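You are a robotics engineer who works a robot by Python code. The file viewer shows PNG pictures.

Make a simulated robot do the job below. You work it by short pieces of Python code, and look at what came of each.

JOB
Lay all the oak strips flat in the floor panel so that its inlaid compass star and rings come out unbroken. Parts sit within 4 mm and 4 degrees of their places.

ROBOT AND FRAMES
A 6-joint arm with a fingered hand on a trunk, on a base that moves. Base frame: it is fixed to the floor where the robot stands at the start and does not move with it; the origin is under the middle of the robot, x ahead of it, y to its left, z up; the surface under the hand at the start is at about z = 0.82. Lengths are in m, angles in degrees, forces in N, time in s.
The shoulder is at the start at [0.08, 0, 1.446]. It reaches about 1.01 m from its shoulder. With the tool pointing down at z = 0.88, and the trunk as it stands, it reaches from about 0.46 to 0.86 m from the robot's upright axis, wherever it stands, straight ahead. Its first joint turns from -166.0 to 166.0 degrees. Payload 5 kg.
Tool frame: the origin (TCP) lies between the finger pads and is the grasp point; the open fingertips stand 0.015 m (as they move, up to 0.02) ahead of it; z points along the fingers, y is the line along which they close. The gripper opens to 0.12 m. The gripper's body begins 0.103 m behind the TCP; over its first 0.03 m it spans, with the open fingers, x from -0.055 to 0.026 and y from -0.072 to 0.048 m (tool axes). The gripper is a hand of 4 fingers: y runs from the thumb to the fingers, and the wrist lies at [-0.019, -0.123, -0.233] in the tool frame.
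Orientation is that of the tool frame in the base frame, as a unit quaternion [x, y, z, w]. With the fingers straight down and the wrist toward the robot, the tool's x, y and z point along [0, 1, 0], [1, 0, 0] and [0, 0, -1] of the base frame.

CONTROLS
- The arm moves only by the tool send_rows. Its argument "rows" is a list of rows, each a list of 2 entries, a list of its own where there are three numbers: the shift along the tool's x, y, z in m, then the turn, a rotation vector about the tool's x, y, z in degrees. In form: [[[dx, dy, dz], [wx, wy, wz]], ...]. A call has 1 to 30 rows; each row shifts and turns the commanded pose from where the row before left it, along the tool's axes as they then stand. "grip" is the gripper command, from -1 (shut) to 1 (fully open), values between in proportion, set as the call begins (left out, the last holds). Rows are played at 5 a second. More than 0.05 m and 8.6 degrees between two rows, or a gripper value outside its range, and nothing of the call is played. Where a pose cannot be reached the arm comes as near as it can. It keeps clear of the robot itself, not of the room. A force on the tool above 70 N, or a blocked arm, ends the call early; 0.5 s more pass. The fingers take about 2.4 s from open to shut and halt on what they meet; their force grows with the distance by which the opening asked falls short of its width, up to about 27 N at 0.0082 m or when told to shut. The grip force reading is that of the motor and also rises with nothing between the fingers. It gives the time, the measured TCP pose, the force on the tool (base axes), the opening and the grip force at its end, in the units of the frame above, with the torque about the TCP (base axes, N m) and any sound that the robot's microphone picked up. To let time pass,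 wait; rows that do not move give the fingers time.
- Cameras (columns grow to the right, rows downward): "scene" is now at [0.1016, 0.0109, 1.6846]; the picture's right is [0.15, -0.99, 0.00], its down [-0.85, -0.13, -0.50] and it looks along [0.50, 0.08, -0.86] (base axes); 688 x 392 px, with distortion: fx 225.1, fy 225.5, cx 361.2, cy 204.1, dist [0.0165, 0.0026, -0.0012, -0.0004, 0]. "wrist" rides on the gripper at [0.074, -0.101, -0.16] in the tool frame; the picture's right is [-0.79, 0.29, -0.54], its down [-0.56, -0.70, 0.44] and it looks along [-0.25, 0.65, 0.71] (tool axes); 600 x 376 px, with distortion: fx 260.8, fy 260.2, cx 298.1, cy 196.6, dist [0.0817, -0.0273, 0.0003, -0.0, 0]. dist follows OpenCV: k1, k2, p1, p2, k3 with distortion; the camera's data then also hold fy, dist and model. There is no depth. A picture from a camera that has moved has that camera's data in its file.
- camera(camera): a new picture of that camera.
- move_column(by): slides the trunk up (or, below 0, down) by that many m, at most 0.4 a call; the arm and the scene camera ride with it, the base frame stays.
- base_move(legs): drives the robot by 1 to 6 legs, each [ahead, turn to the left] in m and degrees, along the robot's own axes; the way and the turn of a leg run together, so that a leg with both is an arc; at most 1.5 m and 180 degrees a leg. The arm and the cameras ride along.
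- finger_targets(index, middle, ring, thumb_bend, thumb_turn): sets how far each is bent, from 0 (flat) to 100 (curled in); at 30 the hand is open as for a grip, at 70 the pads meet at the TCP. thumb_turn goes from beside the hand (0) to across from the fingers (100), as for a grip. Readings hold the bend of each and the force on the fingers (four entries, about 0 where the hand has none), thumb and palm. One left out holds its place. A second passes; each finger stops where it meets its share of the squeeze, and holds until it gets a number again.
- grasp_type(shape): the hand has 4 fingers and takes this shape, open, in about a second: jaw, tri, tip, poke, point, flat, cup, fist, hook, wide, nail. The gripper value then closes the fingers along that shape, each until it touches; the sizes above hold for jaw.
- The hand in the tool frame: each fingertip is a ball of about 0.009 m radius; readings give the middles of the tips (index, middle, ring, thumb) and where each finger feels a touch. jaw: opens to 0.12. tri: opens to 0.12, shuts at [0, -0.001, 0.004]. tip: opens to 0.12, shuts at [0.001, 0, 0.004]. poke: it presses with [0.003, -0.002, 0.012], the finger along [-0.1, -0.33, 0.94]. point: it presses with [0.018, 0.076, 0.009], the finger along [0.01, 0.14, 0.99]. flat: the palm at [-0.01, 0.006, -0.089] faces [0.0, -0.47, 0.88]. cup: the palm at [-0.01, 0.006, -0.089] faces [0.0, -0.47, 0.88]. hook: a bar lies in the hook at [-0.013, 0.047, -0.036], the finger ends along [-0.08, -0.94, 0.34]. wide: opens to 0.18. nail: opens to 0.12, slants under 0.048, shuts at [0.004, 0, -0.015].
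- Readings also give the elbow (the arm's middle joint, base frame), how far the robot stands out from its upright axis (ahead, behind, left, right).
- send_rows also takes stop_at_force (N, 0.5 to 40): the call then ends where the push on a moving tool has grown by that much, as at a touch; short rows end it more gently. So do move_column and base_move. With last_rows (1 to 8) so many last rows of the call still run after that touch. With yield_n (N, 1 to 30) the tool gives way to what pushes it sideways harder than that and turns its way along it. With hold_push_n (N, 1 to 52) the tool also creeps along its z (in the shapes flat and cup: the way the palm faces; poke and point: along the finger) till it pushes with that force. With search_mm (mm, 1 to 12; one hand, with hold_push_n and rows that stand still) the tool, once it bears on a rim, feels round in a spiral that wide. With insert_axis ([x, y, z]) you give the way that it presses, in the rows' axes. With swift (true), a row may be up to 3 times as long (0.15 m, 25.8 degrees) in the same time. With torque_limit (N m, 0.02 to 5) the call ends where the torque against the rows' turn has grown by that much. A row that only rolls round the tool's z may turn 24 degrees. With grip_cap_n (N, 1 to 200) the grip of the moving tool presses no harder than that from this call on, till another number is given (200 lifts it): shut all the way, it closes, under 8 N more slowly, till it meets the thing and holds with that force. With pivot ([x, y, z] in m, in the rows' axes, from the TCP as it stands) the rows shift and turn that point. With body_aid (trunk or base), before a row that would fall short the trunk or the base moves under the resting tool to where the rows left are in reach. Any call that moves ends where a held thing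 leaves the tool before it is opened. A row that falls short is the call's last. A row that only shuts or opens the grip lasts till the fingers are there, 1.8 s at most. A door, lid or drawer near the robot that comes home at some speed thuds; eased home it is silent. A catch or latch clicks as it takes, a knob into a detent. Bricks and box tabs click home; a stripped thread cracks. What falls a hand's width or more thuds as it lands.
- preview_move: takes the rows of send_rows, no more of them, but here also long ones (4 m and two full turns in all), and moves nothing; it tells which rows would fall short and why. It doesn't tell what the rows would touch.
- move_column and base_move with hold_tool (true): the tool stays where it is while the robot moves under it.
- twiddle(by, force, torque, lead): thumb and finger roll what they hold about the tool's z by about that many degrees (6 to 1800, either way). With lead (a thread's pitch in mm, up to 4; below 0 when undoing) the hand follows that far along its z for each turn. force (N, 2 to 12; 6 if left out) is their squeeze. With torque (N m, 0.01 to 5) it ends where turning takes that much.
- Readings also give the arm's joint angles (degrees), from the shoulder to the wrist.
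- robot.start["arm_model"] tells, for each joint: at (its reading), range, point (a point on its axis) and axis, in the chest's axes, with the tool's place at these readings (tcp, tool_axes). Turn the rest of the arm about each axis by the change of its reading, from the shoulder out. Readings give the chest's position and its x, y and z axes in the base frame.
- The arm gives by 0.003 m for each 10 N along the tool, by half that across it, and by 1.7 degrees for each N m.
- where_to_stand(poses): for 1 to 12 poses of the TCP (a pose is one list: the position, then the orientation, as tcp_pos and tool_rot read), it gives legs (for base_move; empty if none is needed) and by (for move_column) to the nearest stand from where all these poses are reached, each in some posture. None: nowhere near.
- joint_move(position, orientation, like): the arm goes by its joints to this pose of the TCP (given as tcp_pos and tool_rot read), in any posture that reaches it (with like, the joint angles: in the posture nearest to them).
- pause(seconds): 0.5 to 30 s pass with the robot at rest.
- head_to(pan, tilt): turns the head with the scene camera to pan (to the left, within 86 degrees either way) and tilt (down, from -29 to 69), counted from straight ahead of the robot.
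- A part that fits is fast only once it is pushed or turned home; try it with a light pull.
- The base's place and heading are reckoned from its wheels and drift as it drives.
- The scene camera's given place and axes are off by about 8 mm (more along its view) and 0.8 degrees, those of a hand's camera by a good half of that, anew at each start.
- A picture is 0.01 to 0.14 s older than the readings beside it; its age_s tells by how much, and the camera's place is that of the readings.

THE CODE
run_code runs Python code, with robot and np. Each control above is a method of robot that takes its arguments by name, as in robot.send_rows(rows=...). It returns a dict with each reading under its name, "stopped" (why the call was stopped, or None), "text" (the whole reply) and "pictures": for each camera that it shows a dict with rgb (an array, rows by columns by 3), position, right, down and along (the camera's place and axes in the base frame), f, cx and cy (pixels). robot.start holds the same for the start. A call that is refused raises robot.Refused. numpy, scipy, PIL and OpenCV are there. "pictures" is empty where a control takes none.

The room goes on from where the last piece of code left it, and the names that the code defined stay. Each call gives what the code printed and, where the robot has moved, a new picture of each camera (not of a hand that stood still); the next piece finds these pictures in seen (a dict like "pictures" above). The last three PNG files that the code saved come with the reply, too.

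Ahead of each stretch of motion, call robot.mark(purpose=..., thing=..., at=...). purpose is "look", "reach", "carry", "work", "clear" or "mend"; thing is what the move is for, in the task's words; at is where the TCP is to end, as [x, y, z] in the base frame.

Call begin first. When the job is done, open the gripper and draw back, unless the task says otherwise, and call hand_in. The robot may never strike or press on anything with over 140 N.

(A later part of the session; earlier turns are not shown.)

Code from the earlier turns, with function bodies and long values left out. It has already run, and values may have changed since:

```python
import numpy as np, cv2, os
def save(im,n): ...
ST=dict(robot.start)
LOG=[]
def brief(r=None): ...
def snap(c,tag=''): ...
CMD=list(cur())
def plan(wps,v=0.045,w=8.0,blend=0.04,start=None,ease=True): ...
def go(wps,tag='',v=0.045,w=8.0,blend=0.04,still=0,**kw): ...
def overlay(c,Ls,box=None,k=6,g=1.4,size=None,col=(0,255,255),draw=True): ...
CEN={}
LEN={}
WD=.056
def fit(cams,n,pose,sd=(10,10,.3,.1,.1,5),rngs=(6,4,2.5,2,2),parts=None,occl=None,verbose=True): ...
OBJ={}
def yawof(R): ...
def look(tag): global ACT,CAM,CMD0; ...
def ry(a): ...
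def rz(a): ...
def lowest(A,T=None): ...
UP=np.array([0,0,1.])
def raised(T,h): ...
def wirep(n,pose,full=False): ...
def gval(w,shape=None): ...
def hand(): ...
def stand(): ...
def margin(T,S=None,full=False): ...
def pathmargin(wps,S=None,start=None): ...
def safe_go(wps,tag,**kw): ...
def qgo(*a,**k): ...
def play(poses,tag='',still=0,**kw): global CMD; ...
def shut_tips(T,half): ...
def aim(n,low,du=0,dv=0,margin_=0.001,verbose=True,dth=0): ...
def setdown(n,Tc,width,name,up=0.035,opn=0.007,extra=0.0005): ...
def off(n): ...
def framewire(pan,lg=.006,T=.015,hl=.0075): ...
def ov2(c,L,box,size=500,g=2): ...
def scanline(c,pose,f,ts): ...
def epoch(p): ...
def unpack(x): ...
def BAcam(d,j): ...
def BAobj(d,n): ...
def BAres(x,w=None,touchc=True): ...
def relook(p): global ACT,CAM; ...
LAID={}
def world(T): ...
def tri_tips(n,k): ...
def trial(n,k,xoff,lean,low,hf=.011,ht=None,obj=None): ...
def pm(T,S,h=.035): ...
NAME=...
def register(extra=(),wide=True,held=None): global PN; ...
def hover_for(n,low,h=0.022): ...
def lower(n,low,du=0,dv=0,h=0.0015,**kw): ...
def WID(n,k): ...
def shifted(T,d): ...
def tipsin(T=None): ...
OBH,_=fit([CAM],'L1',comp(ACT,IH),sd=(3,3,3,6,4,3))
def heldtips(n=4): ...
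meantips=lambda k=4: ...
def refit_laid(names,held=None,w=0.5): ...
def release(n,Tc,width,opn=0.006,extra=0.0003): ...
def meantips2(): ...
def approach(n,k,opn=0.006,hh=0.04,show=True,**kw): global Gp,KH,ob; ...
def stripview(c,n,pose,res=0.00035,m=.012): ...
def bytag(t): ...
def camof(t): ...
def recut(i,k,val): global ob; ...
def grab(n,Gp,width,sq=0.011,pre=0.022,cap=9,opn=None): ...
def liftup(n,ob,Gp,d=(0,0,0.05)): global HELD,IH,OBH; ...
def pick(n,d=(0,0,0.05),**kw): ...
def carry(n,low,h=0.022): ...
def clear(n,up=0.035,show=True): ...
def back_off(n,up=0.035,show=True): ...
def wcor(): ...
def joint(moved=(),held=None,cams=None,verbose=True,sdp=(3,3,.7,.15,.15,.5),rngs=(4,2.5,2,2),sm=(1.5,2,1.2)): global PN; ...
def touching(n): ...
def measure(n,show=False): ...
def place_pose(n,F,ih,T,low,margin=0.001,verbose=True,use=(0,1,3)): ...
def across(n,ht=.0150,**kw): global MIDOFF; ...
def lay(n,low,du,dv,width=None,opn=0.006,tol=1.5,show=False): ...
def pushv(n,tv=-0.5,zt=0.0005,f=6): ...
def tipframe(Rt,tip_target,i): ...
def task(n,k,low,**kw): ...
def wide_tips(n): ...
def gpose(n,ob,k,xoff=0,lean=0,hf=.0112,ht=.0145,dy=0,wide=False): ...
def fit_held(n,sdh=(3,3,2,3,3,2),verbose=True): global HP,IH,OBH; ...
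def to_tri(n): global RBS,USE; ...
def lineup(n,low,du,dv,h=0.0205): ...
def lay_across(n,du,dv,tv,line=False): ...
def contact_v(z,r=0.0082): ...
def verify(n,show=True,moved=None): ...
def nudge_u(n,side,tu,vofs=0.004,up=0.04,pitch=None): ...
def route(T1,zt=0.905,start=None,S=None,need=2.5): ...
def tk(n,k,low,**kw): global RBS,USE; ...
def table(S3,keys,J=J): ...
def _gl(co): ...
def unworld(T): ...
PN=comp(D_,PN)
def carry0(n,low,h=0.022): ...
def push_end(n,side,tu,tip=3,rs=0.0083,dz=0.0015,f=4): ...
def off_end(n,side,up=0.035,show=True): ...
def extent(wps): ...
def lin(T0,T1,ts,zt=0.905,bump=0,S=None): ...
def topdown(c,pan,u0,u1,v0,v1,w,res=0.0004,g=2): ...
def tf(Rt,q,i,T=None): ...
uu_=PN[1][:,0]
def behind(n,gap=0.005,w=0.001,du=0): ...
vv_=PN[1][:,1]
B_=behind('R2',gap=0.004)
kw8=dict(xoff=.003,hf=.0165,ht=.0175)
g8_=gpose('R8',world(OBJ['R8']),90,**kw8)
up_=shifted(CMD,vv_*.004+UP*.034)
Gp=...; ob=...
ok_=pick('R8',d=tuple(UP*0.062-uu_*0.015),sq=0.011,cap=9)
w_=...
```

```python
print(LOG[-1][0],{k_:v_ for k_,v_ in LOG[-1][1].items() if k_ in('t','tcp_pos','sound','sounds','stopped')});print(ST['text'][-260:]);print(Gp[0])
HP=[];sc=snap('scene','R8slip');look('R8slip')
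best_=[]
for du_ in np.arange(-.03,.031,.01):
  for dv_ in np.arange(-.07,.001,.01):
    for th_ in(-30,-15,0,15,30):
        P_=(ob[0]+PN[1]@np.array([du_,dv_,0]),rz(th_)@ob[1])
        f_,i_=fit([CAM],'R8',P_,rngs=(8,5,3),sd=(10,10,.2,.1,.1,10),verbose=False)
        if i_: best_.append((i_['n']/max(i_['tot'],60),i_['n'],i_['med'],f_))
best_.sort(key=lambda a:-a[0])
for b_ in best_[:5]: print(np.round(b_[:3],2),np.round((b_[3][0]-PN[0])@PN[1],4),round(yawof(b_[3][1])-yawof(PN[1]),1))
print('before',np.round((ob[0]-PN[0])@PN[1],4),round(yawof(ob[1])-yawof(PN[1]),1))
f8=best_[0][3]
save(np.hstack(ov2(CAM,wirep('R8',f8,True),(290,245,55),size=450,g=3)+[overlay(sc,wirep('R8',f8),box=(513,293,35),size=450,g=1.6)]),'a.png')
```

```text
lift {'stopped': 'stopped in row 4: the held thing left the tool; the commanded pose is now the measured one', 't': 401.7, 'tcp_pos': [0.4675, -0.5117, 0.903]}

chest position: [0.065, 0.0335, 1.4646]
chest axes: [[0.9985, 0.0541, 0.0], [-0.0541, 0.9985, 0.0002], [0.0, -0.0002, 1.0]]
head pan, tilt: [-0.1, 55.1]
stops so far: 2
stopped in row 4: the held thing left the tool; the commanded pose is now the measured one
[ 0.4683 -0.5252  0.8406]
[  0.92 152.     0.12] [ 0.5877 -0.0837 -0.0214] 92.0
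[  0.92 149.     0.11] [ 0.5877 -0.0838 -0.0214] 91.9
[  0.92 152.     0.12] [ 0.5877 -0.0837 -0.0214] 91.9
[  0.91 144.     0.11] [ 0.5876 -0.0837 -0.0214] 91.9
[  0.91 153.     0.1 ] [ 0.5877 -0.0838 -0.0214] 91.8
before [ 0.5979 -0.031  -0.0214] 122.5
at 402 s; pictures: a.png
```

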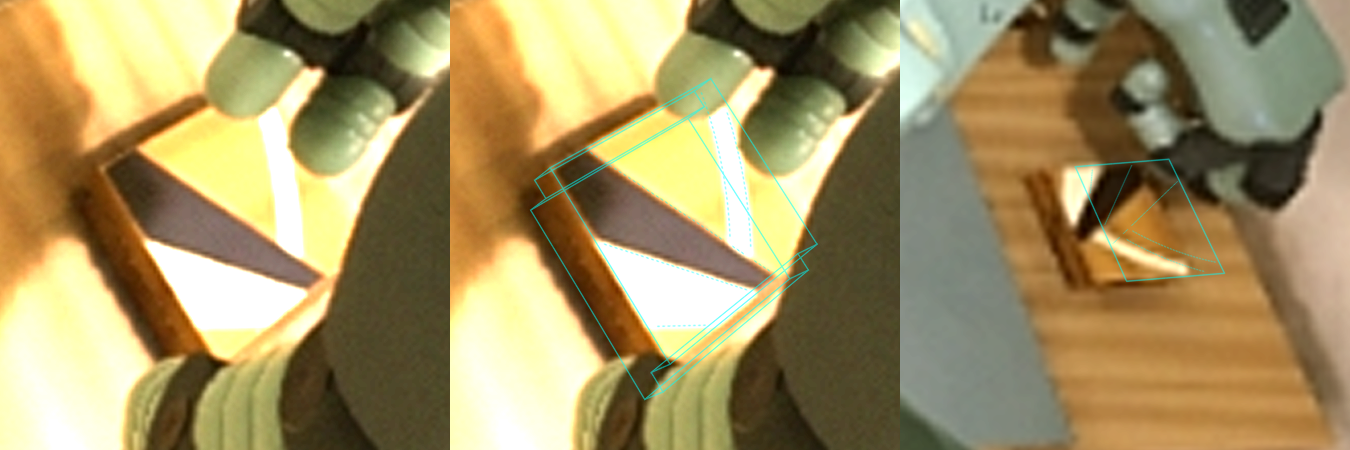

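```python
OBJ['R8']=unworld(f8);S_=stand()
kw8=dict(xoff=.003,hf=.012,ht=.0142)
for k_ in(90,-90):
    g_,p_=tk('R8',k_,None,**kw8);print(k_,round(yawof(g_[1])),round(yawof(p_[1])))
    for z_ in(1.40,1.42,1.44,1.4646,1.50,1.54):
        S2_=np.r_[S_[:3],z_];print('   ',z_,margin(g_,S2_,True),margin(raised(g_,.04),S2_,True),margin(p_,S2_,True),margin(raised(p_,.025),S2_,True))
    w_=route(raised(g_,.04));extent(w_+[g_]);print(pathmargin(w_))
```

```text
90 -172 96
    1.4 (np.float64(12.6), 'pitch') (np.float64(5.9), 'pitch') (np.float64(1.1), 'pitch') (np.float64(-2.1), 'pitch')
    1.42 (np.float64(16.9), 'pitch') (np.float64(9.1), 'pitch') (np.float64(3.7), 'pitch') (np.float64(0.5), 'pitch')
    1.44 (np.float64(9.1), 'elb') (np.float64(12.6), 'pitch') (np.float64(6.4), 'pitch') (np.float64(3.1), 'pitch')
    1.4646 (np.float64(-6.775215778913641), 'far') (np.float64(17.7), 'elb') (np.float64(9.6), 'pitch') (np.float64(6.3), 'pitch')
    1.5 (np.float64(-10.55896576588324), 'far') (np.float64(-6.300894541644038), 'far') (np.float64(14.3), 'pitch') (np.float64(11.0), 'pitch')
    1.54 (np.float64(-15.103412236633336), 'far') (np.float64(-10.55896576588324), 'far') (np.float64(19.7), 'pitch') (np.float64(16.3), 'pitch')
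hand max u 0.650 v 0.046 min w -0.037 | camera max u 0.655 v 0.085 | wrist max u 0.561 v 0.060 | rows 6
((np.float64(14.6), 'pitch'), 2, 5)
-90 8 -84
    1.4 (np.float64(24.7), 'body') (np.float64(22.2), 'pitch') (np.float64(-14.0), 'pitch') (np.float64(-17.2), 'pitch')
    1.42 (np.float64(24.8), 'body') (np.float64(24.6), 'body') (np.float64(-11.5), 'pitch') (np.float64(-14.7), 'pitch')
    1.44 (np.float64(25.0), 'body') (np.float64(24.7), 'body') (np.float64(-8.8), 'pitch') (np.float64(-12.1), 'pitch')
    1.4646 (np.float64(22.9), 'elb') (np.float64(24.8), 'body') (np.float64(-5.5), 'pitch') (np.float64(-8.9), 'pitch')
    1.5 (np.float64(-5.387411800191173), 'far') (np.float64(24.6), 'elb') (np.float64(-0.7), 'pitch') (np.float64(-4.1), 'pitch')
    1.54 (np.float64(-10.083336040192332), 'far') (np.float64(-5.387411800191173), 'far') (np.float64(4.9), 'pitch') (np.float64(1.4), 'pitch')
hand max u 0.694 v 0.049 min w -0.037 | camera max u 0.582 v 0.092 | wrist max u 0.614 v 0.055 | rows 21
((np.float64(22.2), 'pitch'), 0, 20)
at 402 s; pictures: none, as the robot has not moved
```

```python
kw8=dict(xoff=.003,lean=5,hf=.0110,ht=.0138)
g_,p_=tk('R8',90,None,**kw8);print(margin(g_,None,True),margin(raised(g_,.04),None,True),margin(p_,None,True),margin(raised(p_,.022),None,True))
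w_=route(raised(g_,.04));extent(w_+[g_])
if margin(g_)>8:
    robot.mark(purpose='mend',thing=NAME['R8'],at=list(g_[0]))
    safe_go(w_,'hover',grip=gval(LEN['R8']+.008));brief();look('hoverR8b')
    ob,info=fit([CAM],'R8',world(OBJ['R8']));Gp=gpose('R8',ob,90,**kw8)
    print('margin',margin(Gp,None,True),'tips vs strip',np.round((lowest(Gp)-ob[0])@ob[1]*1e3,1)[[0,1,3]].tolist())
    f6,i6=fit([CAM],'R8',ob,sd=(3,3,4,3,3,2),rngs=(3,2))
    save(overlay(CAM,wirep('R8',ob,True),size=400,g=2.5),'a.png')
```

```text
(np.float64(9.9), 'elb') (np.float64(17.0), 'pitch') (np.float64(6.4), 'pitch') (np.float64(3.6), 'pitch')
hand max u 0.649 v 0.046 min w -0.039 | camera max u 0.641 v 0.084 | wrist max u 0.540 v 0.059 | rows 6
t 403.2 tcp [0.4153, -0.5185, 0.8759] yaw -172.2 z [ 0.019 -0.088 -0.996] F [-0.1, 0.2, -1.1] w 0.0683 gf 0.1 base [0.065, 0.0309, 3.1] stop None
R8 d [ 0.77 -0.24  0.    0.   -0.   -0.06] sd [0.2  0.21 0.3  0.1  0.1  0.36] pts 114/183 med 0.13
margin (np.float64(9.3), 'elb') tips vs strip [[-43.7, -8.4, -4.8], [-43.6, 13.8, -6.2], [45.0, 3.2, -3.4]]
R8 d [ 1.2  -0.87  2.14  1.04  0.14 -0.35] sd [1.13 0.61 2.33 1.49 1.4  0.61] pts 144/183 med 0.14
at 403 s; pictures: scene, wrist, a.png
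```

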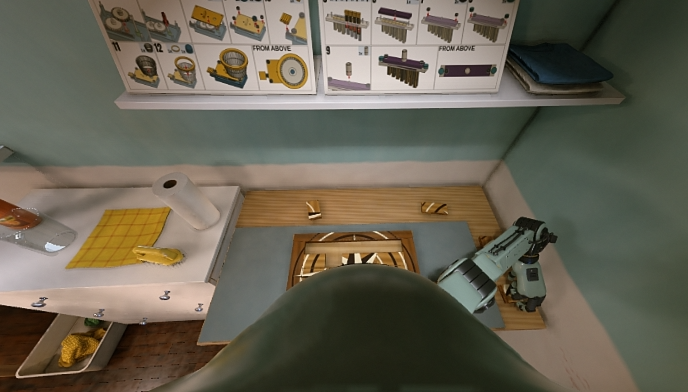

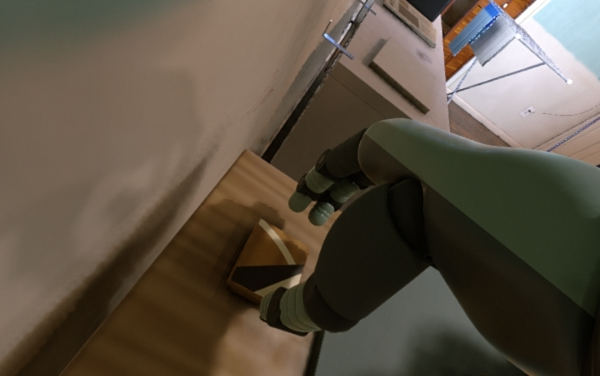

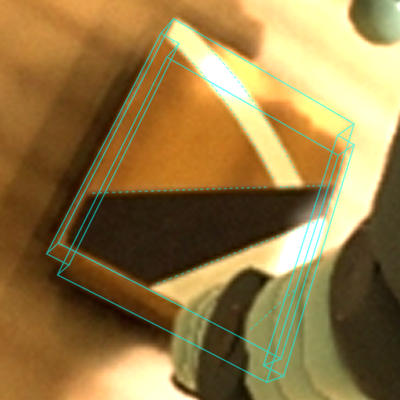

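```python
ok_=pick('R8',d=tuple(UP*0.045-uu_*0.005),sq=0.010,cap=8);hand()
save(np.hstack(ov2(CAM,wirep('R8',OBH,True),(290,255,65),size=450,g=3)),'a.png')
```

```text
> close mean force: [-0.22, 0.05, 0.56]
  closed w 0.0593 [3.9, 3.8, 0.1, 0.0, 7.3, 0.1] [[0.0106, 0.0318, 0.0048], [-0.0108, 0.0312, 0.0047], None, [0.0004, -0.0314, 0.0018]]
  lifted w 0.0591 [3.7, 3.6, 0.0, 0.1, 7.4, 0.0] [[0.0112, 0.0316, 0.0049], [-0.0115, 0.0322, 0.004], None, [-0.0001, -0.0312, 0.0031]]
R8 in hand d [-0.04  0.05  0.79] [ 0.1  -1.7   0.38] sd [0.29 0.22 0.5  1.02 0.7  0.57] n 118 last 0.05
  moved in the grip [-0.   0.1  0.8] [ 0.1 -1.7  0.4] tips [[-39.1, -7.4, -3.7], [-39.2, 14.5, -5.3], [39.2, 3.2, -4.8]]
  w 0.0591 gf 8.5 ff [3.7, 3.6, 0.0, 0.1, 7.4, 0.0] bend [50.0, 50.0, 100.0, 50.0, 100.0] 
  tips [[0.0106, 0.039, 0.0042], [-0.0114, 0.0392, 0.0038], [-0.0336, -0.0048, -0.0784], [-0.0004, -0.0393, 0.0026]] 
  touch [[0.0112, 0.0316, 0.0049], [-0.0115, 0.0322, 0.004], None, [-0.0001, -0.0312, 0.0031]] F [0.5, -0.1, -1.0]
at 408 s; pictures: scene, wrist, a.png
```

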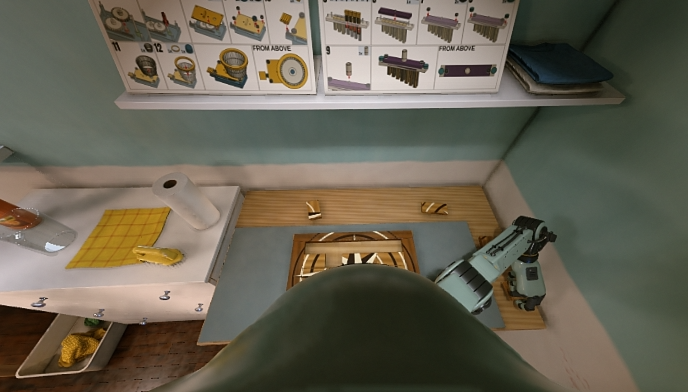

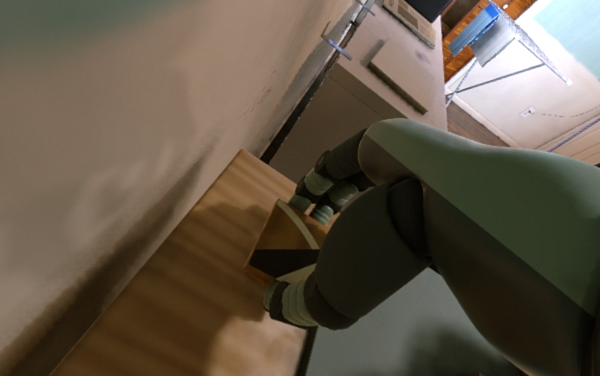

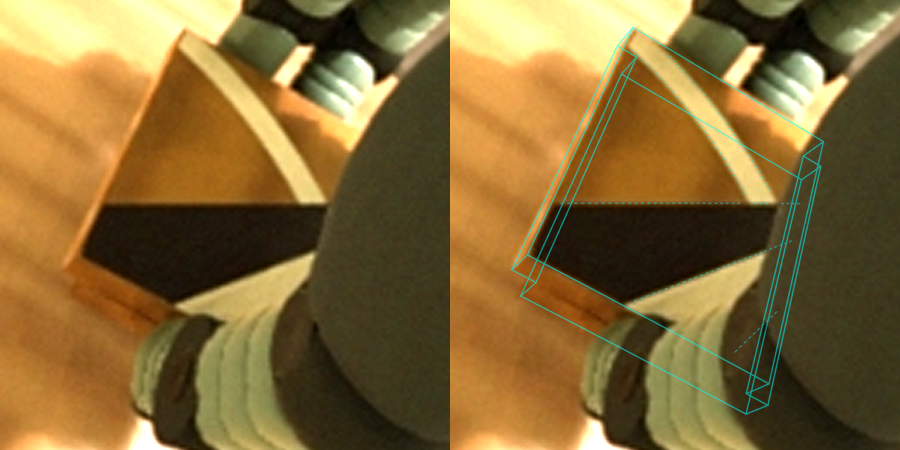

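```python
hv,Tp=hover_for('R8',None,0.012);w_=route(raised(hv,.008),zt=max(0.905,hv[0][2]+.008))+[hv];print(pathmargin(w_),[round(yawof(T_[1])) for T_ in w_]);extent(w_)
print(np.round([(T_[0]-PN[0])@PN[1] for T_ in w_],3).tolist())
if pathmargin(w_)[0][0]>1.5:
    carry('R8',None,0.012);joint(('R3','R10','L8','C'),held='R8');measure('R8',show=True)
```

```text
tilt 0.0, edge 18.5 mm up tips [[-39.1, -7.4, -3.7], [-39.2, 14.5, -5.3], [39.2, 3.2, -4.8]]
((np.float64(4.8), 'pitch'), 33, 35) [-110, -71, -38, -7, 20, 47, 72, 95, 95]
hand max u 0.611 v 0.144 min w 0.008 | camera max u 0.624 v 0.042 | wrist max u 0.523 v 0.100 | rows 35
[[0.497, -0.065, 0.038], [0.415, -0.048, 0.047], [0.332, -0.03, 0.047], [0.249, -0.012, 0.047], [0.166, 0.006, 0.047], [0.084, 0.024, 0.046], [0.001, 0.042, 0.042], [-0.082, 0.06, 0.037], [-0.082, 0.06, 0.029]]
tilt 0.0, edge 18.5 mm up tips [[-39.1, -7.4, -3.7], [-39.2, 14.5, -5.3], [39.2, 3.2, -4.8]]
t 415.8 tcp [0.49, 0.1576, 0.886] yaw 95.5 z [-0.09   0.01  -0.996] F [-0.7, 0.3, 0.0] w 0.0586 gf 7.9 base [0.065, 0.0309, 3.1] stop None
  w 0.0586 [3.4, 3.9, 0.1, 0.0, 7.5, 0.0]
  (shifted in the grip) R8 in hand d [-0.13 -0.13 -0.74] [ 0.41 -0.41  0.09] sd [0.28 0.26 0.47 0.85 0.68 0.49] n 98 last 0.10
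joint: panel d [ 0.29  0.6  -0.4  -0.    0.   -0.07] med 0.17
strip vs slot [ 0.12 -2.3  28.82] [ 0.38 -0.58  0.11]
joint: panel d [-0.04  0.02 -0.39 -0.   -0.01  0.02] med 0.17
   R3  u -1.32 v -2.30 th  0.21  sd [0.39 0.52 0.84] n 95 med 0.28
   R10 u  1.08 v -1.66 th -0.25  sd [0.14 0.26 0.24] n 119 med 0.14
   L8  u -0.07 v -1.40 th -0.12  sd [0.15 0.12 0.14] n 408 med 0.10
   C   u  0.08 v -1.12 th -0.20  sd [0.1  0.1  0.08] n 347 med 0.16
R8 in hand d [-0.01  0.01 -0.01] [ 0.07 -0.02 -0.04] sd [0.28 0.26 0.47 0.85 0.68 0.49] n 98 last 0.10
joint: panel d [-0.01 -0.01 -0.4  -0.   -0.01 -0.  ] med 0.17
strip vs slot [ 0.19 -2.28 28.82] [ 0.45 -0.59  0.06]
at 416 s; pictures: scene, wrist, a.png
```

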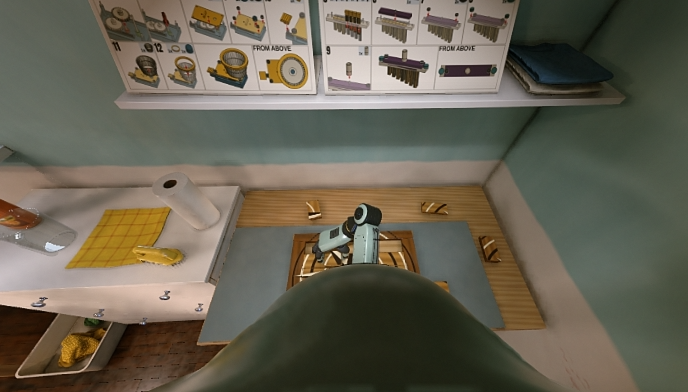

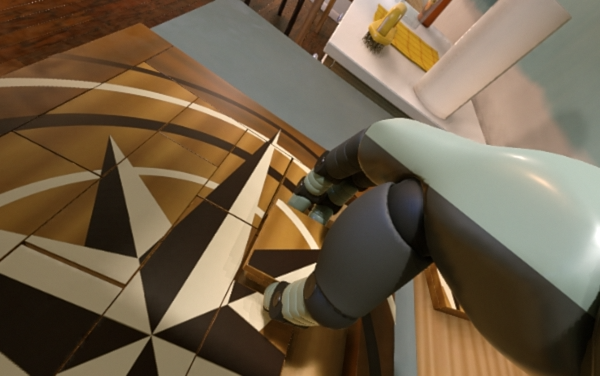

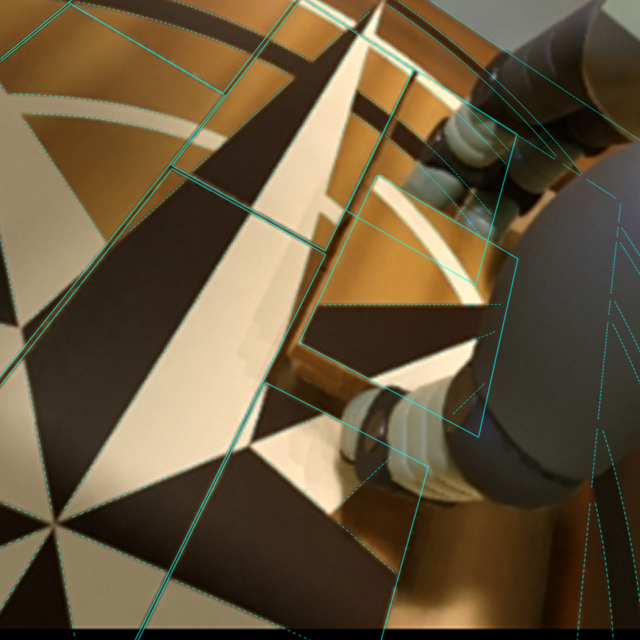

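```python
LAID['R3']=(np.r_[CEN['R3']+np.array([-.0007,0.0]),0],np.eye(3))
Tc=lower('R8',None,0.15,0.8,h=0.001,show=True);hand()
```

```text
tilt 0.0, edge 18.1 mm up tips [[-39.3, -8.6, -3.5], [-39.1, 14.6, -4.4], [39.3, 3.2, -4.4]]
  to go (u,v,w) [ -0.04   3.08 -10.71] [-0.45  0.59 -0.06]
t 417.5 tcp [0.4937, 0.1574, 0.8747] yaw 95.3 z [-0.093  0.022 -0.995] F [0.0, -0.6, 0.7] w 0.0586 gf 8.0 base [0.065, 0.0309, 3.1] stop None
R8 in hand d [-0.    0.05 -0.01] [-0.2   0.06 -0.02] sd [0.28 0.21 0.46 0.7  0.54 0.4 ] n 200 last 0.13
joint: panel d [ 0.88 -0.2  -0.76 -0.07 -0.    0.01] med 0.17
strip vs slot [-0.31  1.87 18.67] [ 0.29  0.07 -0.02]
tilt 0.0, edge 18.0 mm up tips [[-39.5, -9.3, -4.0], [-39.1, 14.6, -4.3], [39.3, 3.2, -4.3]]
  to go (u,v,w) [ 0.46 -1.07 -0.63] [-0.29 -0.07  0.02]
  w 0.0586 gf 8.0 ff [3.5, 3.9, 0.1, 0.1, 8.6, 0.0] bend [50.0, 50.0, 100.0, 50.0, 100.0] 
  tips [[0.0124, 0.0394, 0.0057], [-0.0114, 0.0392, 0.0038], [-0.0336, -0.0048, -0.0784], [-0.0004, -0.0393, 0.0026]] 
  touch [[0.0121, 0.0315, 0.0054], [-0.0114, 0.032, 0.004], None, [-0.0008, -0.0333, 0.0056]] F [0.0, -0.6, 0.7]
at 417 s; pictures: scene, wrist, a.png
```

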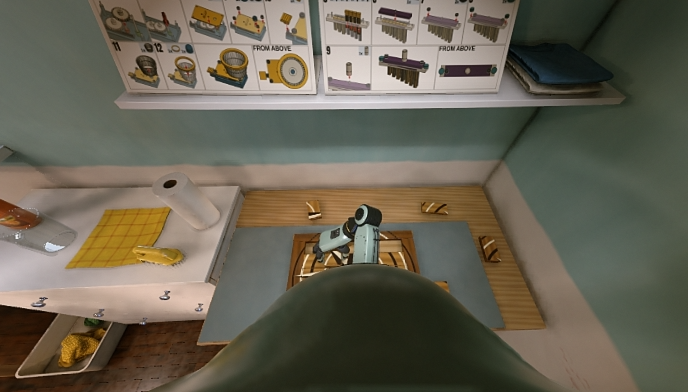

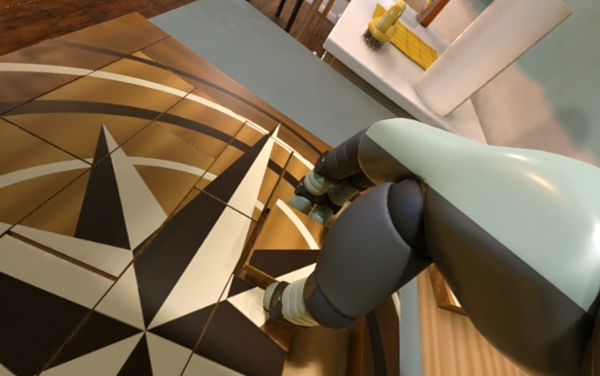

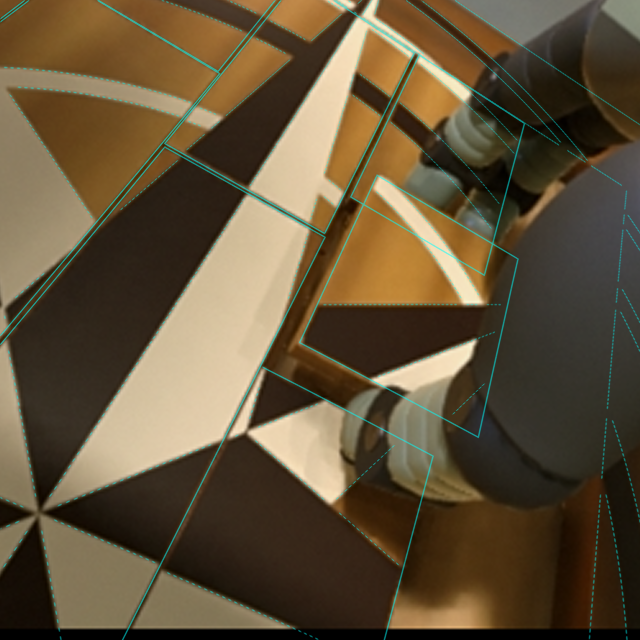

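```python
release('R8',Tc,LEN['R8'],extra=0.0009);verify('R8',show=True,moved=['R8'])
```

```text
> set stopped in row 2: the force on the tool changed by as much as was asked; the commanded pose now lies on the row's line, as far along as the tool got
  > open mean force: [-0.07, 0.39, 1.0]
  w 0.0691 [0.1, 0.0, 0.1, 0.0, 0.9, 0.1] [None, None, None, [-0.007, -0.0491, 0.0134]]
   R8 -0.1 1.6 -0.2
   flatness: w 0.5(2.2) roll -0.0(1.5) pitch -0.2(1.3) med 0.08 n 148/166
at 420 s; pictures: scene, wrist, a.png
```

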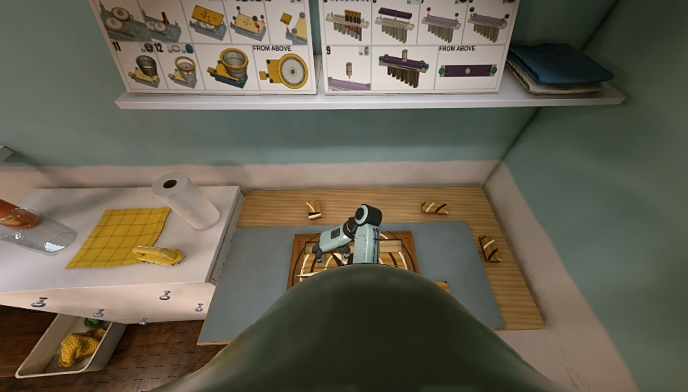

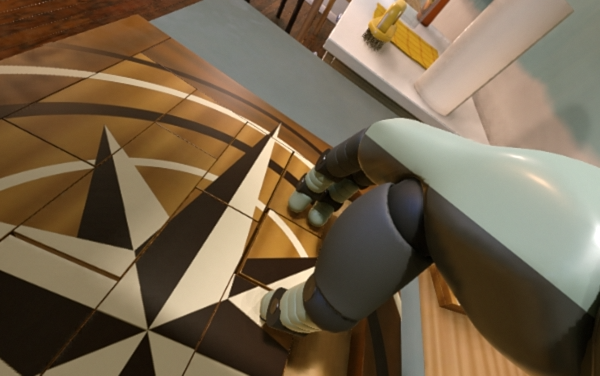

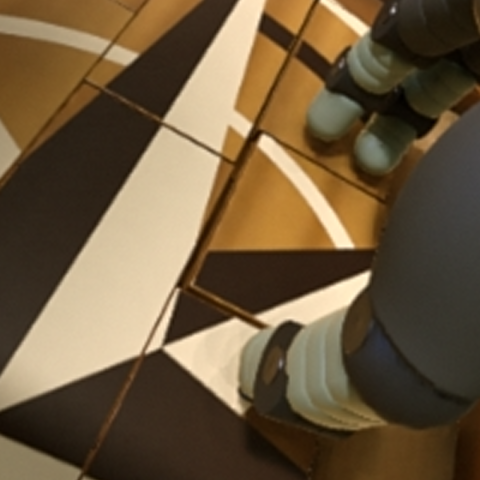

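```python
B_=behind('R3',gap=0.005);robot.mark(purpose='work',thing=NAME['R3'],at=list(B_[0]))
up_=raised(CMD,.018)
w_=[up_]+lin(up_,raised(B_,.022),np.linspace(0,1,5)[1:],zt=0.895)+[raised(B_,.005),B_]
print(pathmargin(w_));ps_=plan(w_,.03,8,.005);print('lowest tips',np.round([((lowest(T_)-PN[0])@PN[1])[[0,1,3],2].min()*1e3 for T_ in ps_]))
safe_go(w_,'reach',v=.03,blend=.005)
look('behindR3');verify('R3',show=False,moved=['R3','R8','L8']);print(np.round((lowest(ACT)-PN[0])@PN[1]*1e3,1).tolist(),ST['finger forces'])
pushv('R3',-2.4)
```

```text
((np.float64(5.3), 'pitch'), 0, 14)
lowest tips [28. 30. 30. 29. 28. 27. 27. 26. 25. 25. 24. 23. 15.  0.]
   R3 -0.6 0.3 0.2 | R8 0.2 1.1 -0.2 | L8 -0.1 -1.3 -0.2
   flatness: w 0.6(0.9) roll 1.3(1.6) pitch 1.5(1.7) med 0.09 n 205/223
[[-168.8, 97.5, 0.8], [-145.7, 97.5, 0.6], [-123.8, 72.4, 84.5], [-157.0, 15.4, 32.8]] [0.0, 0.1, 0.0, 0.0, 0.0, 0.1]
push -6.7 mm, dz -0.2
   [0.6, 1.0, 0.0, 0.1, 0.1, 0.0] [1.6, 0.9, 0.0] [[0.0123, 0.036, 0.0084], [-0.0061, 0.0433, 0.0151], None, None]
   R6 -0.0 -0.9 0.2 | R1 -0.5 -0.5 -0.2 | L5 -0.4 -1.0 0.8 | L4 -1.1 -1.2 -0.2 | L8 -0.1 -1.6 -0.1 | R3 -0.6 -1.9 0.1 | R8 0.9 0.8 -0.1
   flatness: w 1.2(0.9) roll 1.8(1.7) pitch 2.2(1.7) med 0.09 n 201/214
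  tips behind the far face [8.5 9.7] [ 2.1  0.4 85.7 33.7]
at 424 s; pictures: scene, wrist
```

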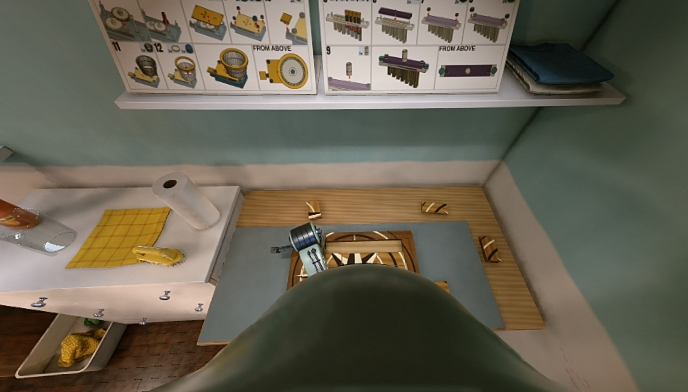

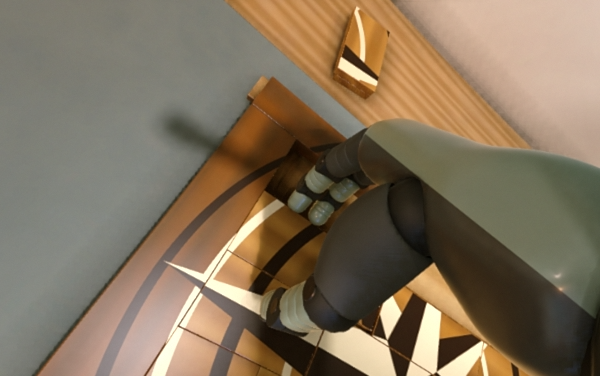

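```python
f_,i_=fit([CAM],'F1',world(OBJ['F1']));
if i_['n']>0.7*i_['tot']: OBJ['F1']=unworld(f_)
LAID['R8']=(np.r_[CEN['R8']+np.array([0,.0014]),0],np.eye(3))
B_=behind('R8',gap=0.005);robot.mark(purpose='work',thing=NAME['R8'],at=list(B_[0]))
safe_go([shifted(CMD,vv_*.008),B_],'reach',v=.03,blend=.004)
look('behindR8');verify('R8',show=False,moved=['R3','R8']);print(np.round((lowest(ACT)-PN[0])@PN[1]*1e3,1).tolist(),ST['finger forces'])
pushv('R8',-2.5)
```

```text
F1 d [ 0.17 -0.09 -0.02 -0.   -0.   -0.09] sd [0.39 0.25 0.29 0.1  0.1  0.37] pts 309/346 med 0.08
   R3 -0.8 -2.5 0.3 | R8 0.1 1.9 -0.2
   flatness: w 2.2(1.7) roll 0.6(1.6) pitch 0.2(1.4) med 0.09 n 174/184
[[-92.8, 98.5, 2.9], [-70.9, 98.6, 1.6], [-48.2, 72.9, 85.5], [-81.4, 15.9, 33.7]] [0.0, 0.0, 0.0, 0.0, 0.1, 0.0]
push -7.9 mm, dz -1.8
   [0.2, 2.3, 0.0, 0.1, 0.0, 0.0] [2.3, -0.6, 1.1] [None, [-0.0088, 0.0428, 0.0142], None, None]
   R6 -0.0 -0.9 0.2 | R1 -0.5 -0.5 -0.2 | L1 0.0 0.4 -0.4 | L5 -0.8 -0.6 -0.2 | L4 -0.7 -1.5 0.0 | C 0.2 -1.8 -0.0 | L8 -0.0 -1.6 -0.0 | R3 -0.8 -2.6 0.3 | R10 1.3 -1.7 -0.1 | R8 0.1 -2.2 0.2
   flatness: w 1.7(2.0) roll 1.2(1.7) pitch 0.2(1.5) med 0.09 n 160/173
  tips behind the far face [ 9.3 10.4] [ 1.4 -0.5 84.  32. ]
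at 426 s; pictures: scene, wrist
```

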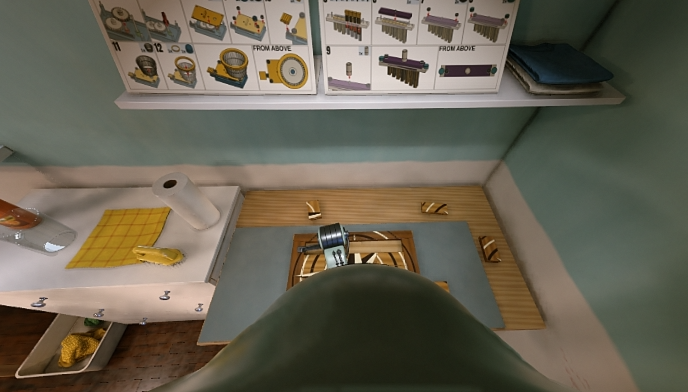

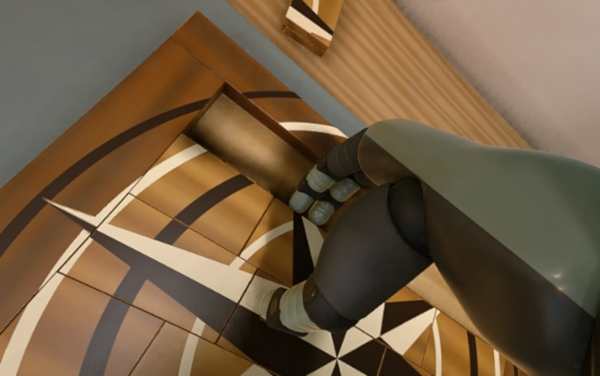

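```python
S_=stand()
def rep(n,k,low,zs=(1.40,1.42,1.44,1.4646,1.49),hh=.024,**kw):
    g,p=tk(n,k,low,**kw);print(n,k,low,kw,'yaw %.0f -> %.0f'%(yawof(g[1]),yawof(p[1])))
    for z in zs:
        S2=np.r_[S_[:3],z];print('    %.3f'%z,*['%5.1f %-5s'%margin(T,S2,True) for T in(g,raised(g,.04),p,raised(p,hh))])
rep('R4',0,None,hh=.014,hf=.0125,ht=.0145,dy=0)
rep('F1',90,'u+',xoff=.0)
rep('F1',90,'u+',xoff=.0,lean=-4)
rep('F1',0,None,hh=.014,hf=.0125,ht=.0145,dy=0)
rep('R7',-90,'u-',xoff=0)
rep('R7',-90,'u-',xoff=0,lean=-8)
rep('R9',0,None,hh=.014,hf=.0125,ht=.0145,dy=0)
```

```text
R4 0 None {'hf': 0.0125, 'ht': 0.0145, 'dy': 0} yaw -3 -> 6
    1.400  30.7 table  30.6 table   9.2 table   9.2 table
    1.420  35.2 table  34.5 table  11.6 body   12.4 body 
    1.440  31.6 elb    38.7 table  10.6 body   11.2 body 
    1.465  23.9 elb    35.5 elb     9.7 body   10.2 body 
    1.490  11.3 elb    28.7 elb     9.2 body    9.4 body 
F1 90 u+ {'xoff': 0.0} yaw 18 -> 96
    1.400  18.0 table  18.6 table   0.9 pitch  -1.6 pitch
    1.420  21.9 table  22.3 table   3.1 pitch   0.5 pitch
    1.440  25.8 table  26.0 table   5.3 pitch   2.7 pitch
    1.465  30.8 table  30.8 table   8.1 pitch   5.4 pitch
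    1.490  36.3 table  35.8 table  11.1 pitch   8.3 pitch
F1 90 u+ {'xoff': 0.0, 'lean': -4} yaw 18 -> 96
    1.400  18.0 table  18.6 table   3.1 pitch   0.6 pitch
    1.420  21.8 table  22.3 table   5.3 pitch   2.7 pitch
    1.440  25.8 table  26.0 table   7.5 pitch   4.8 pitch
    1.465  30.8 table  30.7 table  10.2 pitch   7.5 pitch
    1.490  36.2 table  35.8 table  13.2 pitch  10.4 pitch
F1 0 None {'hf': 0.0125, 'ht': 0.0145, 'dy': 0} yaw -72 -> 6
    1.400  19.1 pitch  12.8 pitch   7.6 body    8.7 body 
    1.420  22.8 elb    15.8 pitch   6.2 body    7.1 body 
    1.440  14.5 elb    19.1 pitch   5.2 body    5.9 body 
    1.465  -5.9 far    21.2 elb     4.2 body    4.7 body 
    1.490  -8.7 far     7.8 elb     3.6 body    3.9 body 
R7 -90 u- {'xoff': 0} yaw 1 -> -84
    1.400  30.8 elb    35.3 table   8.8 pitch   6.1 pitch
    1.420  25.2 elb    35.3 elb    11.1 pitch   8.3 pitch
    1.440  17.9 elb    30.8 elb    13.4 pitch  10.6 pitch
    1.465  -5.3 far    23.7 elb    16.2 pitch  13.4 pitch
    1.490  -8.0 far    12.7 elb    19.2 pitch  16.4 pitch
R7 -90 u- {'xoff': 0, 'lean': -8} yaw 1 -> -84
    1.400  29.6 table  29.5 table   3.4 pitch   0.9 pitch
    1.420  33.9 table  33.4 table   5.6 pitch   3.0 pitch
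    1.440  34.2 elb    37.6 table   7.8 pitch   5.1 pitch
    1.465  27.1 elb    37.9 elb    10.5 pitch   7.8 pitch
    1.490  16.6 elb    31.5 elb    13.5 pitch  10.7 pitch
R9 0 None {'hf': 0.0125, 'ht': 0.0145, 'dy': 0} yaw 6 -> 6
    1.400   9.3 table   9.5 table   9.1 body    9.3 table
    1.420  13.3 table  13.4 table   7.8 body    8.7 body 
    1.440  14.3 body   14.9 body    6.7 body    7.4 body 
    1.465  14.1 body   14.5 body    5.8 body    6.3 body 
    1.490  14.0 body   14.2 body    5.2 body    5.5 body
at 426 s; pictures: none, as the robot has not moved
```

```python
kwA=dict(hf=.0125,ht=.0142,dy=0);MIDOFF=-0.0009;KH=0
g_=gpose('R4',world(OBJ['R4']),0,**kwA)
up_=shifted(CMD,vv_*.004+UP*.03)
w_=[shifted(CMD,vv_*.004+UP*.006),up_]+route(raised(g_,.04),start=up_);extent(w_);print(pathmargin(w_))
ps_=plan(w_,.045,8,.008);print('lowest tips',np.round([((lowest(T_)-PN[0])@PN[1])[[0,1,3],2].min()*1e3 for T_ in ps_]))
robot.mark(purpose='reach',thing=NAME['R4'],at=list(g_[0]))
go(w_[:2],'up',v=.025,blend=.003);look('laidR8');verify('R8',show=False,moved=['R3','R8','R10','C','L8'])
safe_go(w_[2:],'hover',grip=gval(WD+.006));brief();look('hoverR4')
ob,info=fit([CAM],'R4',world(OBJ['R4']));Gp=gpose('R4',ob,0,**kwA)
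print('margin',margin(Gp,None,True),'tips vs strip',np.round((lowest(Gp)-ob[0])@ob[1]*1e3,1)[[0,1,3]].tolist())
save(overlay(CAM,wirep('R4',ob,True),size=500,g=2),'a.png')
```

```text
hand max u 0.460 v 0.400 min w -0.004 | camera max u 0.300 v 0.221 | wrist max u 0.389 v 0.185 | rows 14
((np.float64(13.1), 'body'), 0, 14)
lowest tips [18. 28. 28. 30. 31. 32. 33. 34. 35. 36. 33. 28. 17. 12.]
   R3 -0.8 -2.7 0.4 | R8 0.1 -2.1 0.1 | R10 1.3 -1.6 0.0 | C 0.3 -1.6 0.0 | L8 -0.1 -1.6 -0.0
   flatness: w 0.1(2.1) roll 1.0(1.5) pitch 0.7(1.4) med 0.11 n 206/231
t 430.5 tcp [0.786, -0.2833, 0.8757] yaw -2.6 z [-0.01   0.004 -1.   ] F [0.2, 0.1, 0.8] w 0.0616 gf 0.1 base [0.065, 0.0309, 3.1] stop None
R4 d [-1.29  0.72  0.01  0.   -0.    0.13] sd [0.15 0.21 0.28 0.1  0.1  0.18] pts 242/263 med 0.14
margin (np.float64(23.5), 'elb') tips vs strip [[-10.7, 39.6, -5.9], [10.8, 40.2, -4.4], [0.1, -41.1, -3.8]]
at 430 s; pictures: scene, wrist, a.png
```

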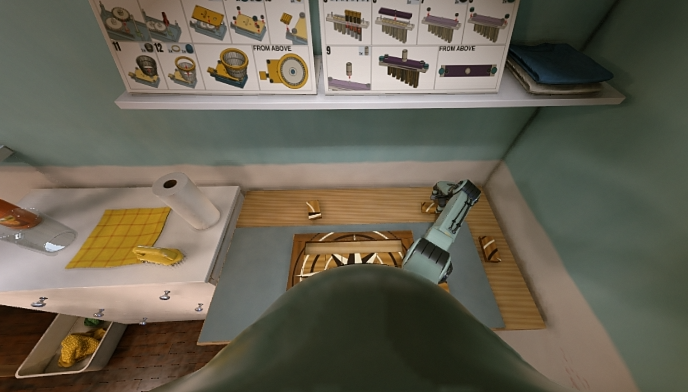

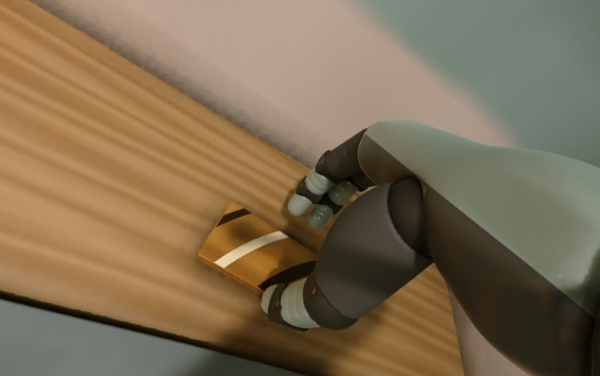

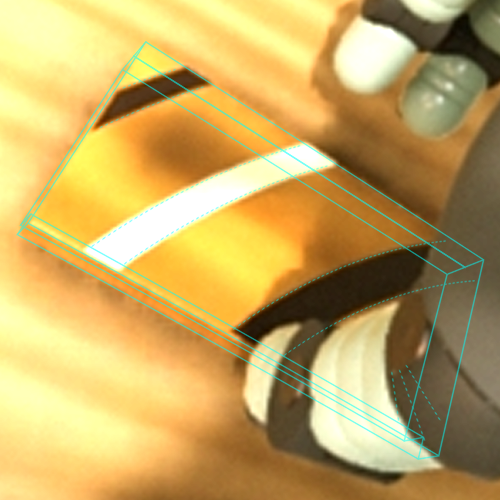

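```python
ok_=pick('R4',d=tuple(UP*0.055-uu_*0.012-vv_*.004),sq=0.011,cap=9)
if ok_:
    carry('R4',None,0.012);joint(('R3','R8'),held='R4');measure('R4',show=True)
```

```text
> close mean force: [0.0, -0.22, 0.03]
  closed w 0.0505 [4.5, 4.5, 0.1, 0.0, 8.8, 0.0] [[0.0113, 0.0277, 0.0052], [-0.0103, 0.0285, 0.0054], None, [-0.0005, -0.0285, 0.0036]]
  lifted w 0.0504 [4.5, 4.4, 0.1, 0.1, 8.9, 0.0] [[0.0105, 0.0283, 0.0055], [-0.0115, 0.0282, 0.005], None, [0.0001, -0.0292, 0.0041]]
R4 in hand d [ 0.57  0.15 -1.96] [-0.73  1.55  0.04] sd [0.17 0.26 1.01 0.94 1.2  0.28] n 158 last 0.17
  moved in the grip [ 0.6  0.2 -2. ] [-0.7  1.6  0. ] tips [[-11.2, 34.4, -3.0], [11.1, 35.1, -3.0], [-1.1, -36.3, -2.0]]
tilt 0.0, edge 15.7 mm up tips [[-11.2, 34.4, -3.0], [11.1, 35.1, -3.0], [-1.1, -36.3, -2.0]]
t 438.6 tcp [0.5391, 0.2217, 0.889] yaw 5.8 z [ 0.008 -0.026 -1.   ] F [0.5, 0.6, -0.1] w 0.0499 gf 8.7 base [0.065, 0.0309, 3.1] stop None
  w 0.0499 [4.3, 4.0, 0.0, 0.0, 8.4, 0.0]
  (shifted in the grip) R4 in hand d [-0.44  0.04 -0.31] [ 0.2   0.06 -0.81] sd [0.17 0.25 0.8  0.85 0.91 0.26] n 148 last 0.17
joint: panel d [ 0.5   0.16 -0.22  0.01 -0.06  0.19] med 0.14
strip vs slot [ 0.38 -0.44 28.81] [ 0.23  0.2  -0.89]
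joint: panel d [-0.   -0.09 -0.15  0.01 -0.04  0.01] med 0.14
   R3  u -0.84 v -2.41 th  0.34  sd [0.1  0.21 0.19] n 232 med 0.18
   R8  u  0.00 v -2.00 th  0.09  sd [0.16 0.17 0.37] n 149 med 0.10
R4 in hand d [ 0.01  0.   -0.02] [ 0.08 -0.01 -0.02] sd [0.17 0.25 0.8  0.85 0.91 0.26] n 148 last 0.17
joint: panel d [ 0.    0.   -0.15  0.01 -0.04  0.  ] med 0.14
strip vs slot [ 0.4  -0.33 28.68] [ 0.31  0.17 -0.91]
at 439 s; pictures: scene, wrist, a.png
```

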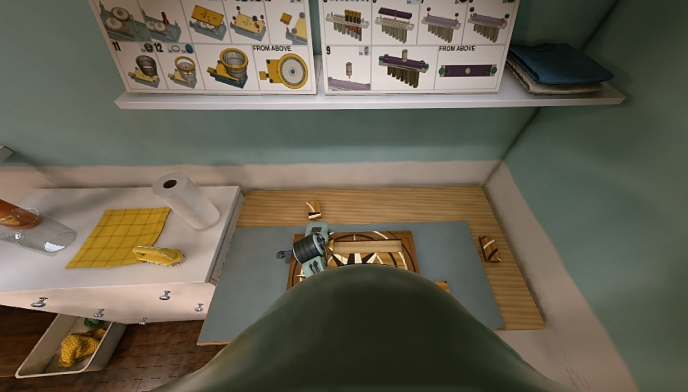

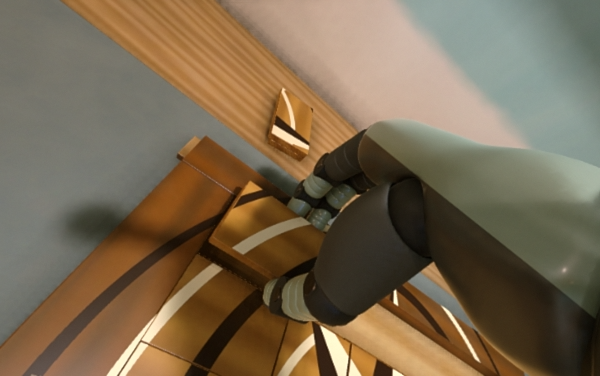

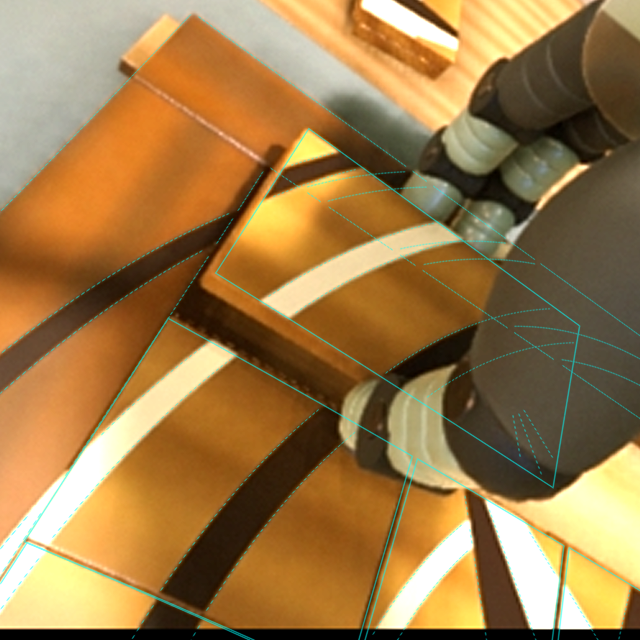

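```python
Tc=lower('R4',None,0.7,-1.0,h=0.0035,show=True);hand()
```

```text
tilt 0.0, edge 15.4 mm up tips [[-11.5, 34.2, -2.9], [10.8, 34.9, -2.4], [-0.3, -36.2, -1.7]]
  to go (u,v,w) [  0.3   -0.67 -13.29] [-0.31 -0.17  0.91]
t 439.9 tcp [0.5387, 0.2229, 0.8777] yaw 6.5 z [ 0.001 -0.025 -1.   ] F [-1.1, -0.7, -1.2] w 0.0499 gf 8.5 base [0.065, 0.0309, 3.1] stop None
R4 in hand d [-0.02 -0.06  0.08] [-0.02 -0.01 -0.01] sd [0.14 0.23 0.71 0.69 0.76 0.19] n 291 last 0.17
joint: panel d [-0.36  0.66 -0.54  0.04 -0.11 -0.03] med 0.15
strip vs slot [ 0.06 -0.92 18.56] [-0.19  0.3  -0.27]
tilt 0.0, edge 15.8 mm up tips [[-12.0, 34.2, -3.1], [10.6, 34.4, -1.6], [-0.6, -35.8, -2.1]]
  to go (u,v,w) [ 0.64 -0.08 -2.74] [ 0.19 -0.3   0.27]
  w 0.0499 gf 8.5 ff [4.3, 4.1, 0.0, 0.0, 8.4, 0.0] bend [53.0, 53.0, 100.0, 53.0, 100.0] 
  tips [[0.0115, 0.0345, 0.005], [-0.0111, 0.0344, 0.0041], [-0.0332, -0.0049, -0.0785], [0.0011, -0.0357, 0.0042]] 
  touch [[0.011, 0.0274, 0.0044], [-0.0114, 0.0282, 0.0044], None, [0.0006, -0.0286, 0.0038]] F [-1.1, -0.7, -1.2]
at 440 s; pictures: scene, wrist, a.png
```

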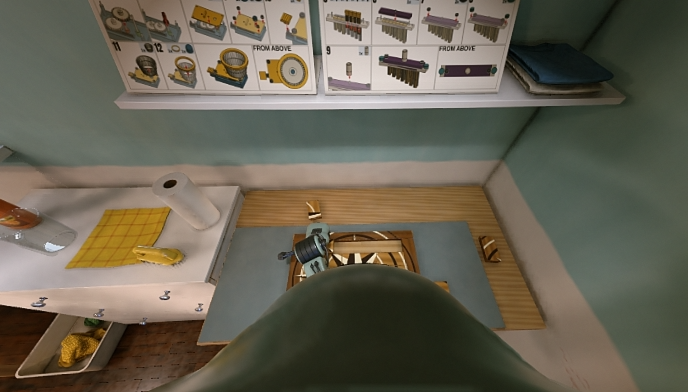

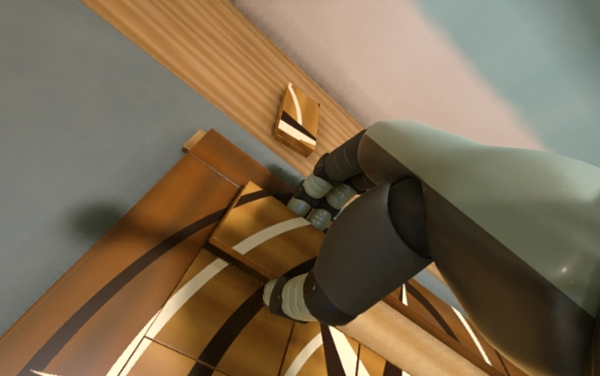

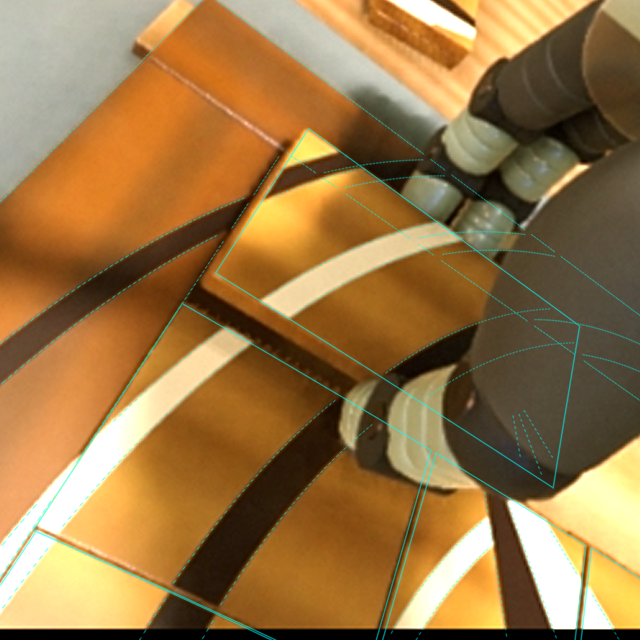

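```python
r=play([raised(Tc,0.0022),raised(Tc,0.0008),raised(Tc,-0.0004)],'set',stop_at_force=3.5);brief();look('setR4');measure('R4');hand()
```

```text
t 440.9 tcp [0.5384, 0.2213, 0.8763] yaw 6.9 z [ 0.012 -0.032 -0.999] F [1.5, 0.4, -1.4] w 0.0505 gf 8.8 base [0.065, 0.0309, 3.1] stop None
  (shifted in the grip) R4 in hand d [ 0.38 -0.44  0.  ] [1.34 0.27 1.5 ] sd [0.17 0.24 0.77 0.84 0.93 0.25] n 163 last 0.16
joint: panel d [-0.1  -1.38  0.29  0.08 -0.05 -0.11] med 0.15
strip vs slot [ 1.58 -0.98 15.8 ] [1.62 0.04 1.76]
  w 0.0505 gf 8.8 ff [4.2, 4.4, 0.0, 0.0, 8.7, 0.0] bend [53.0, 53.0, 100.0, 53.0, 100.0] 
  tips [[0.0115, 0.0345, 0.005], [-0.0111, 0.0344, 0.0041], [-0.0332, -0.0049, -0.0785], [-0.0003, -0.0365, 0.0036]] 
  touch [[0.0114, 0.0265, 0.0049], [-0.0118, 0.0287, 0.0057], None, [-0.0003, -0.0288, 0.0034]] F [1.5, 0.4, -1.4]
at 441 s; pictures: scene, wrist
```

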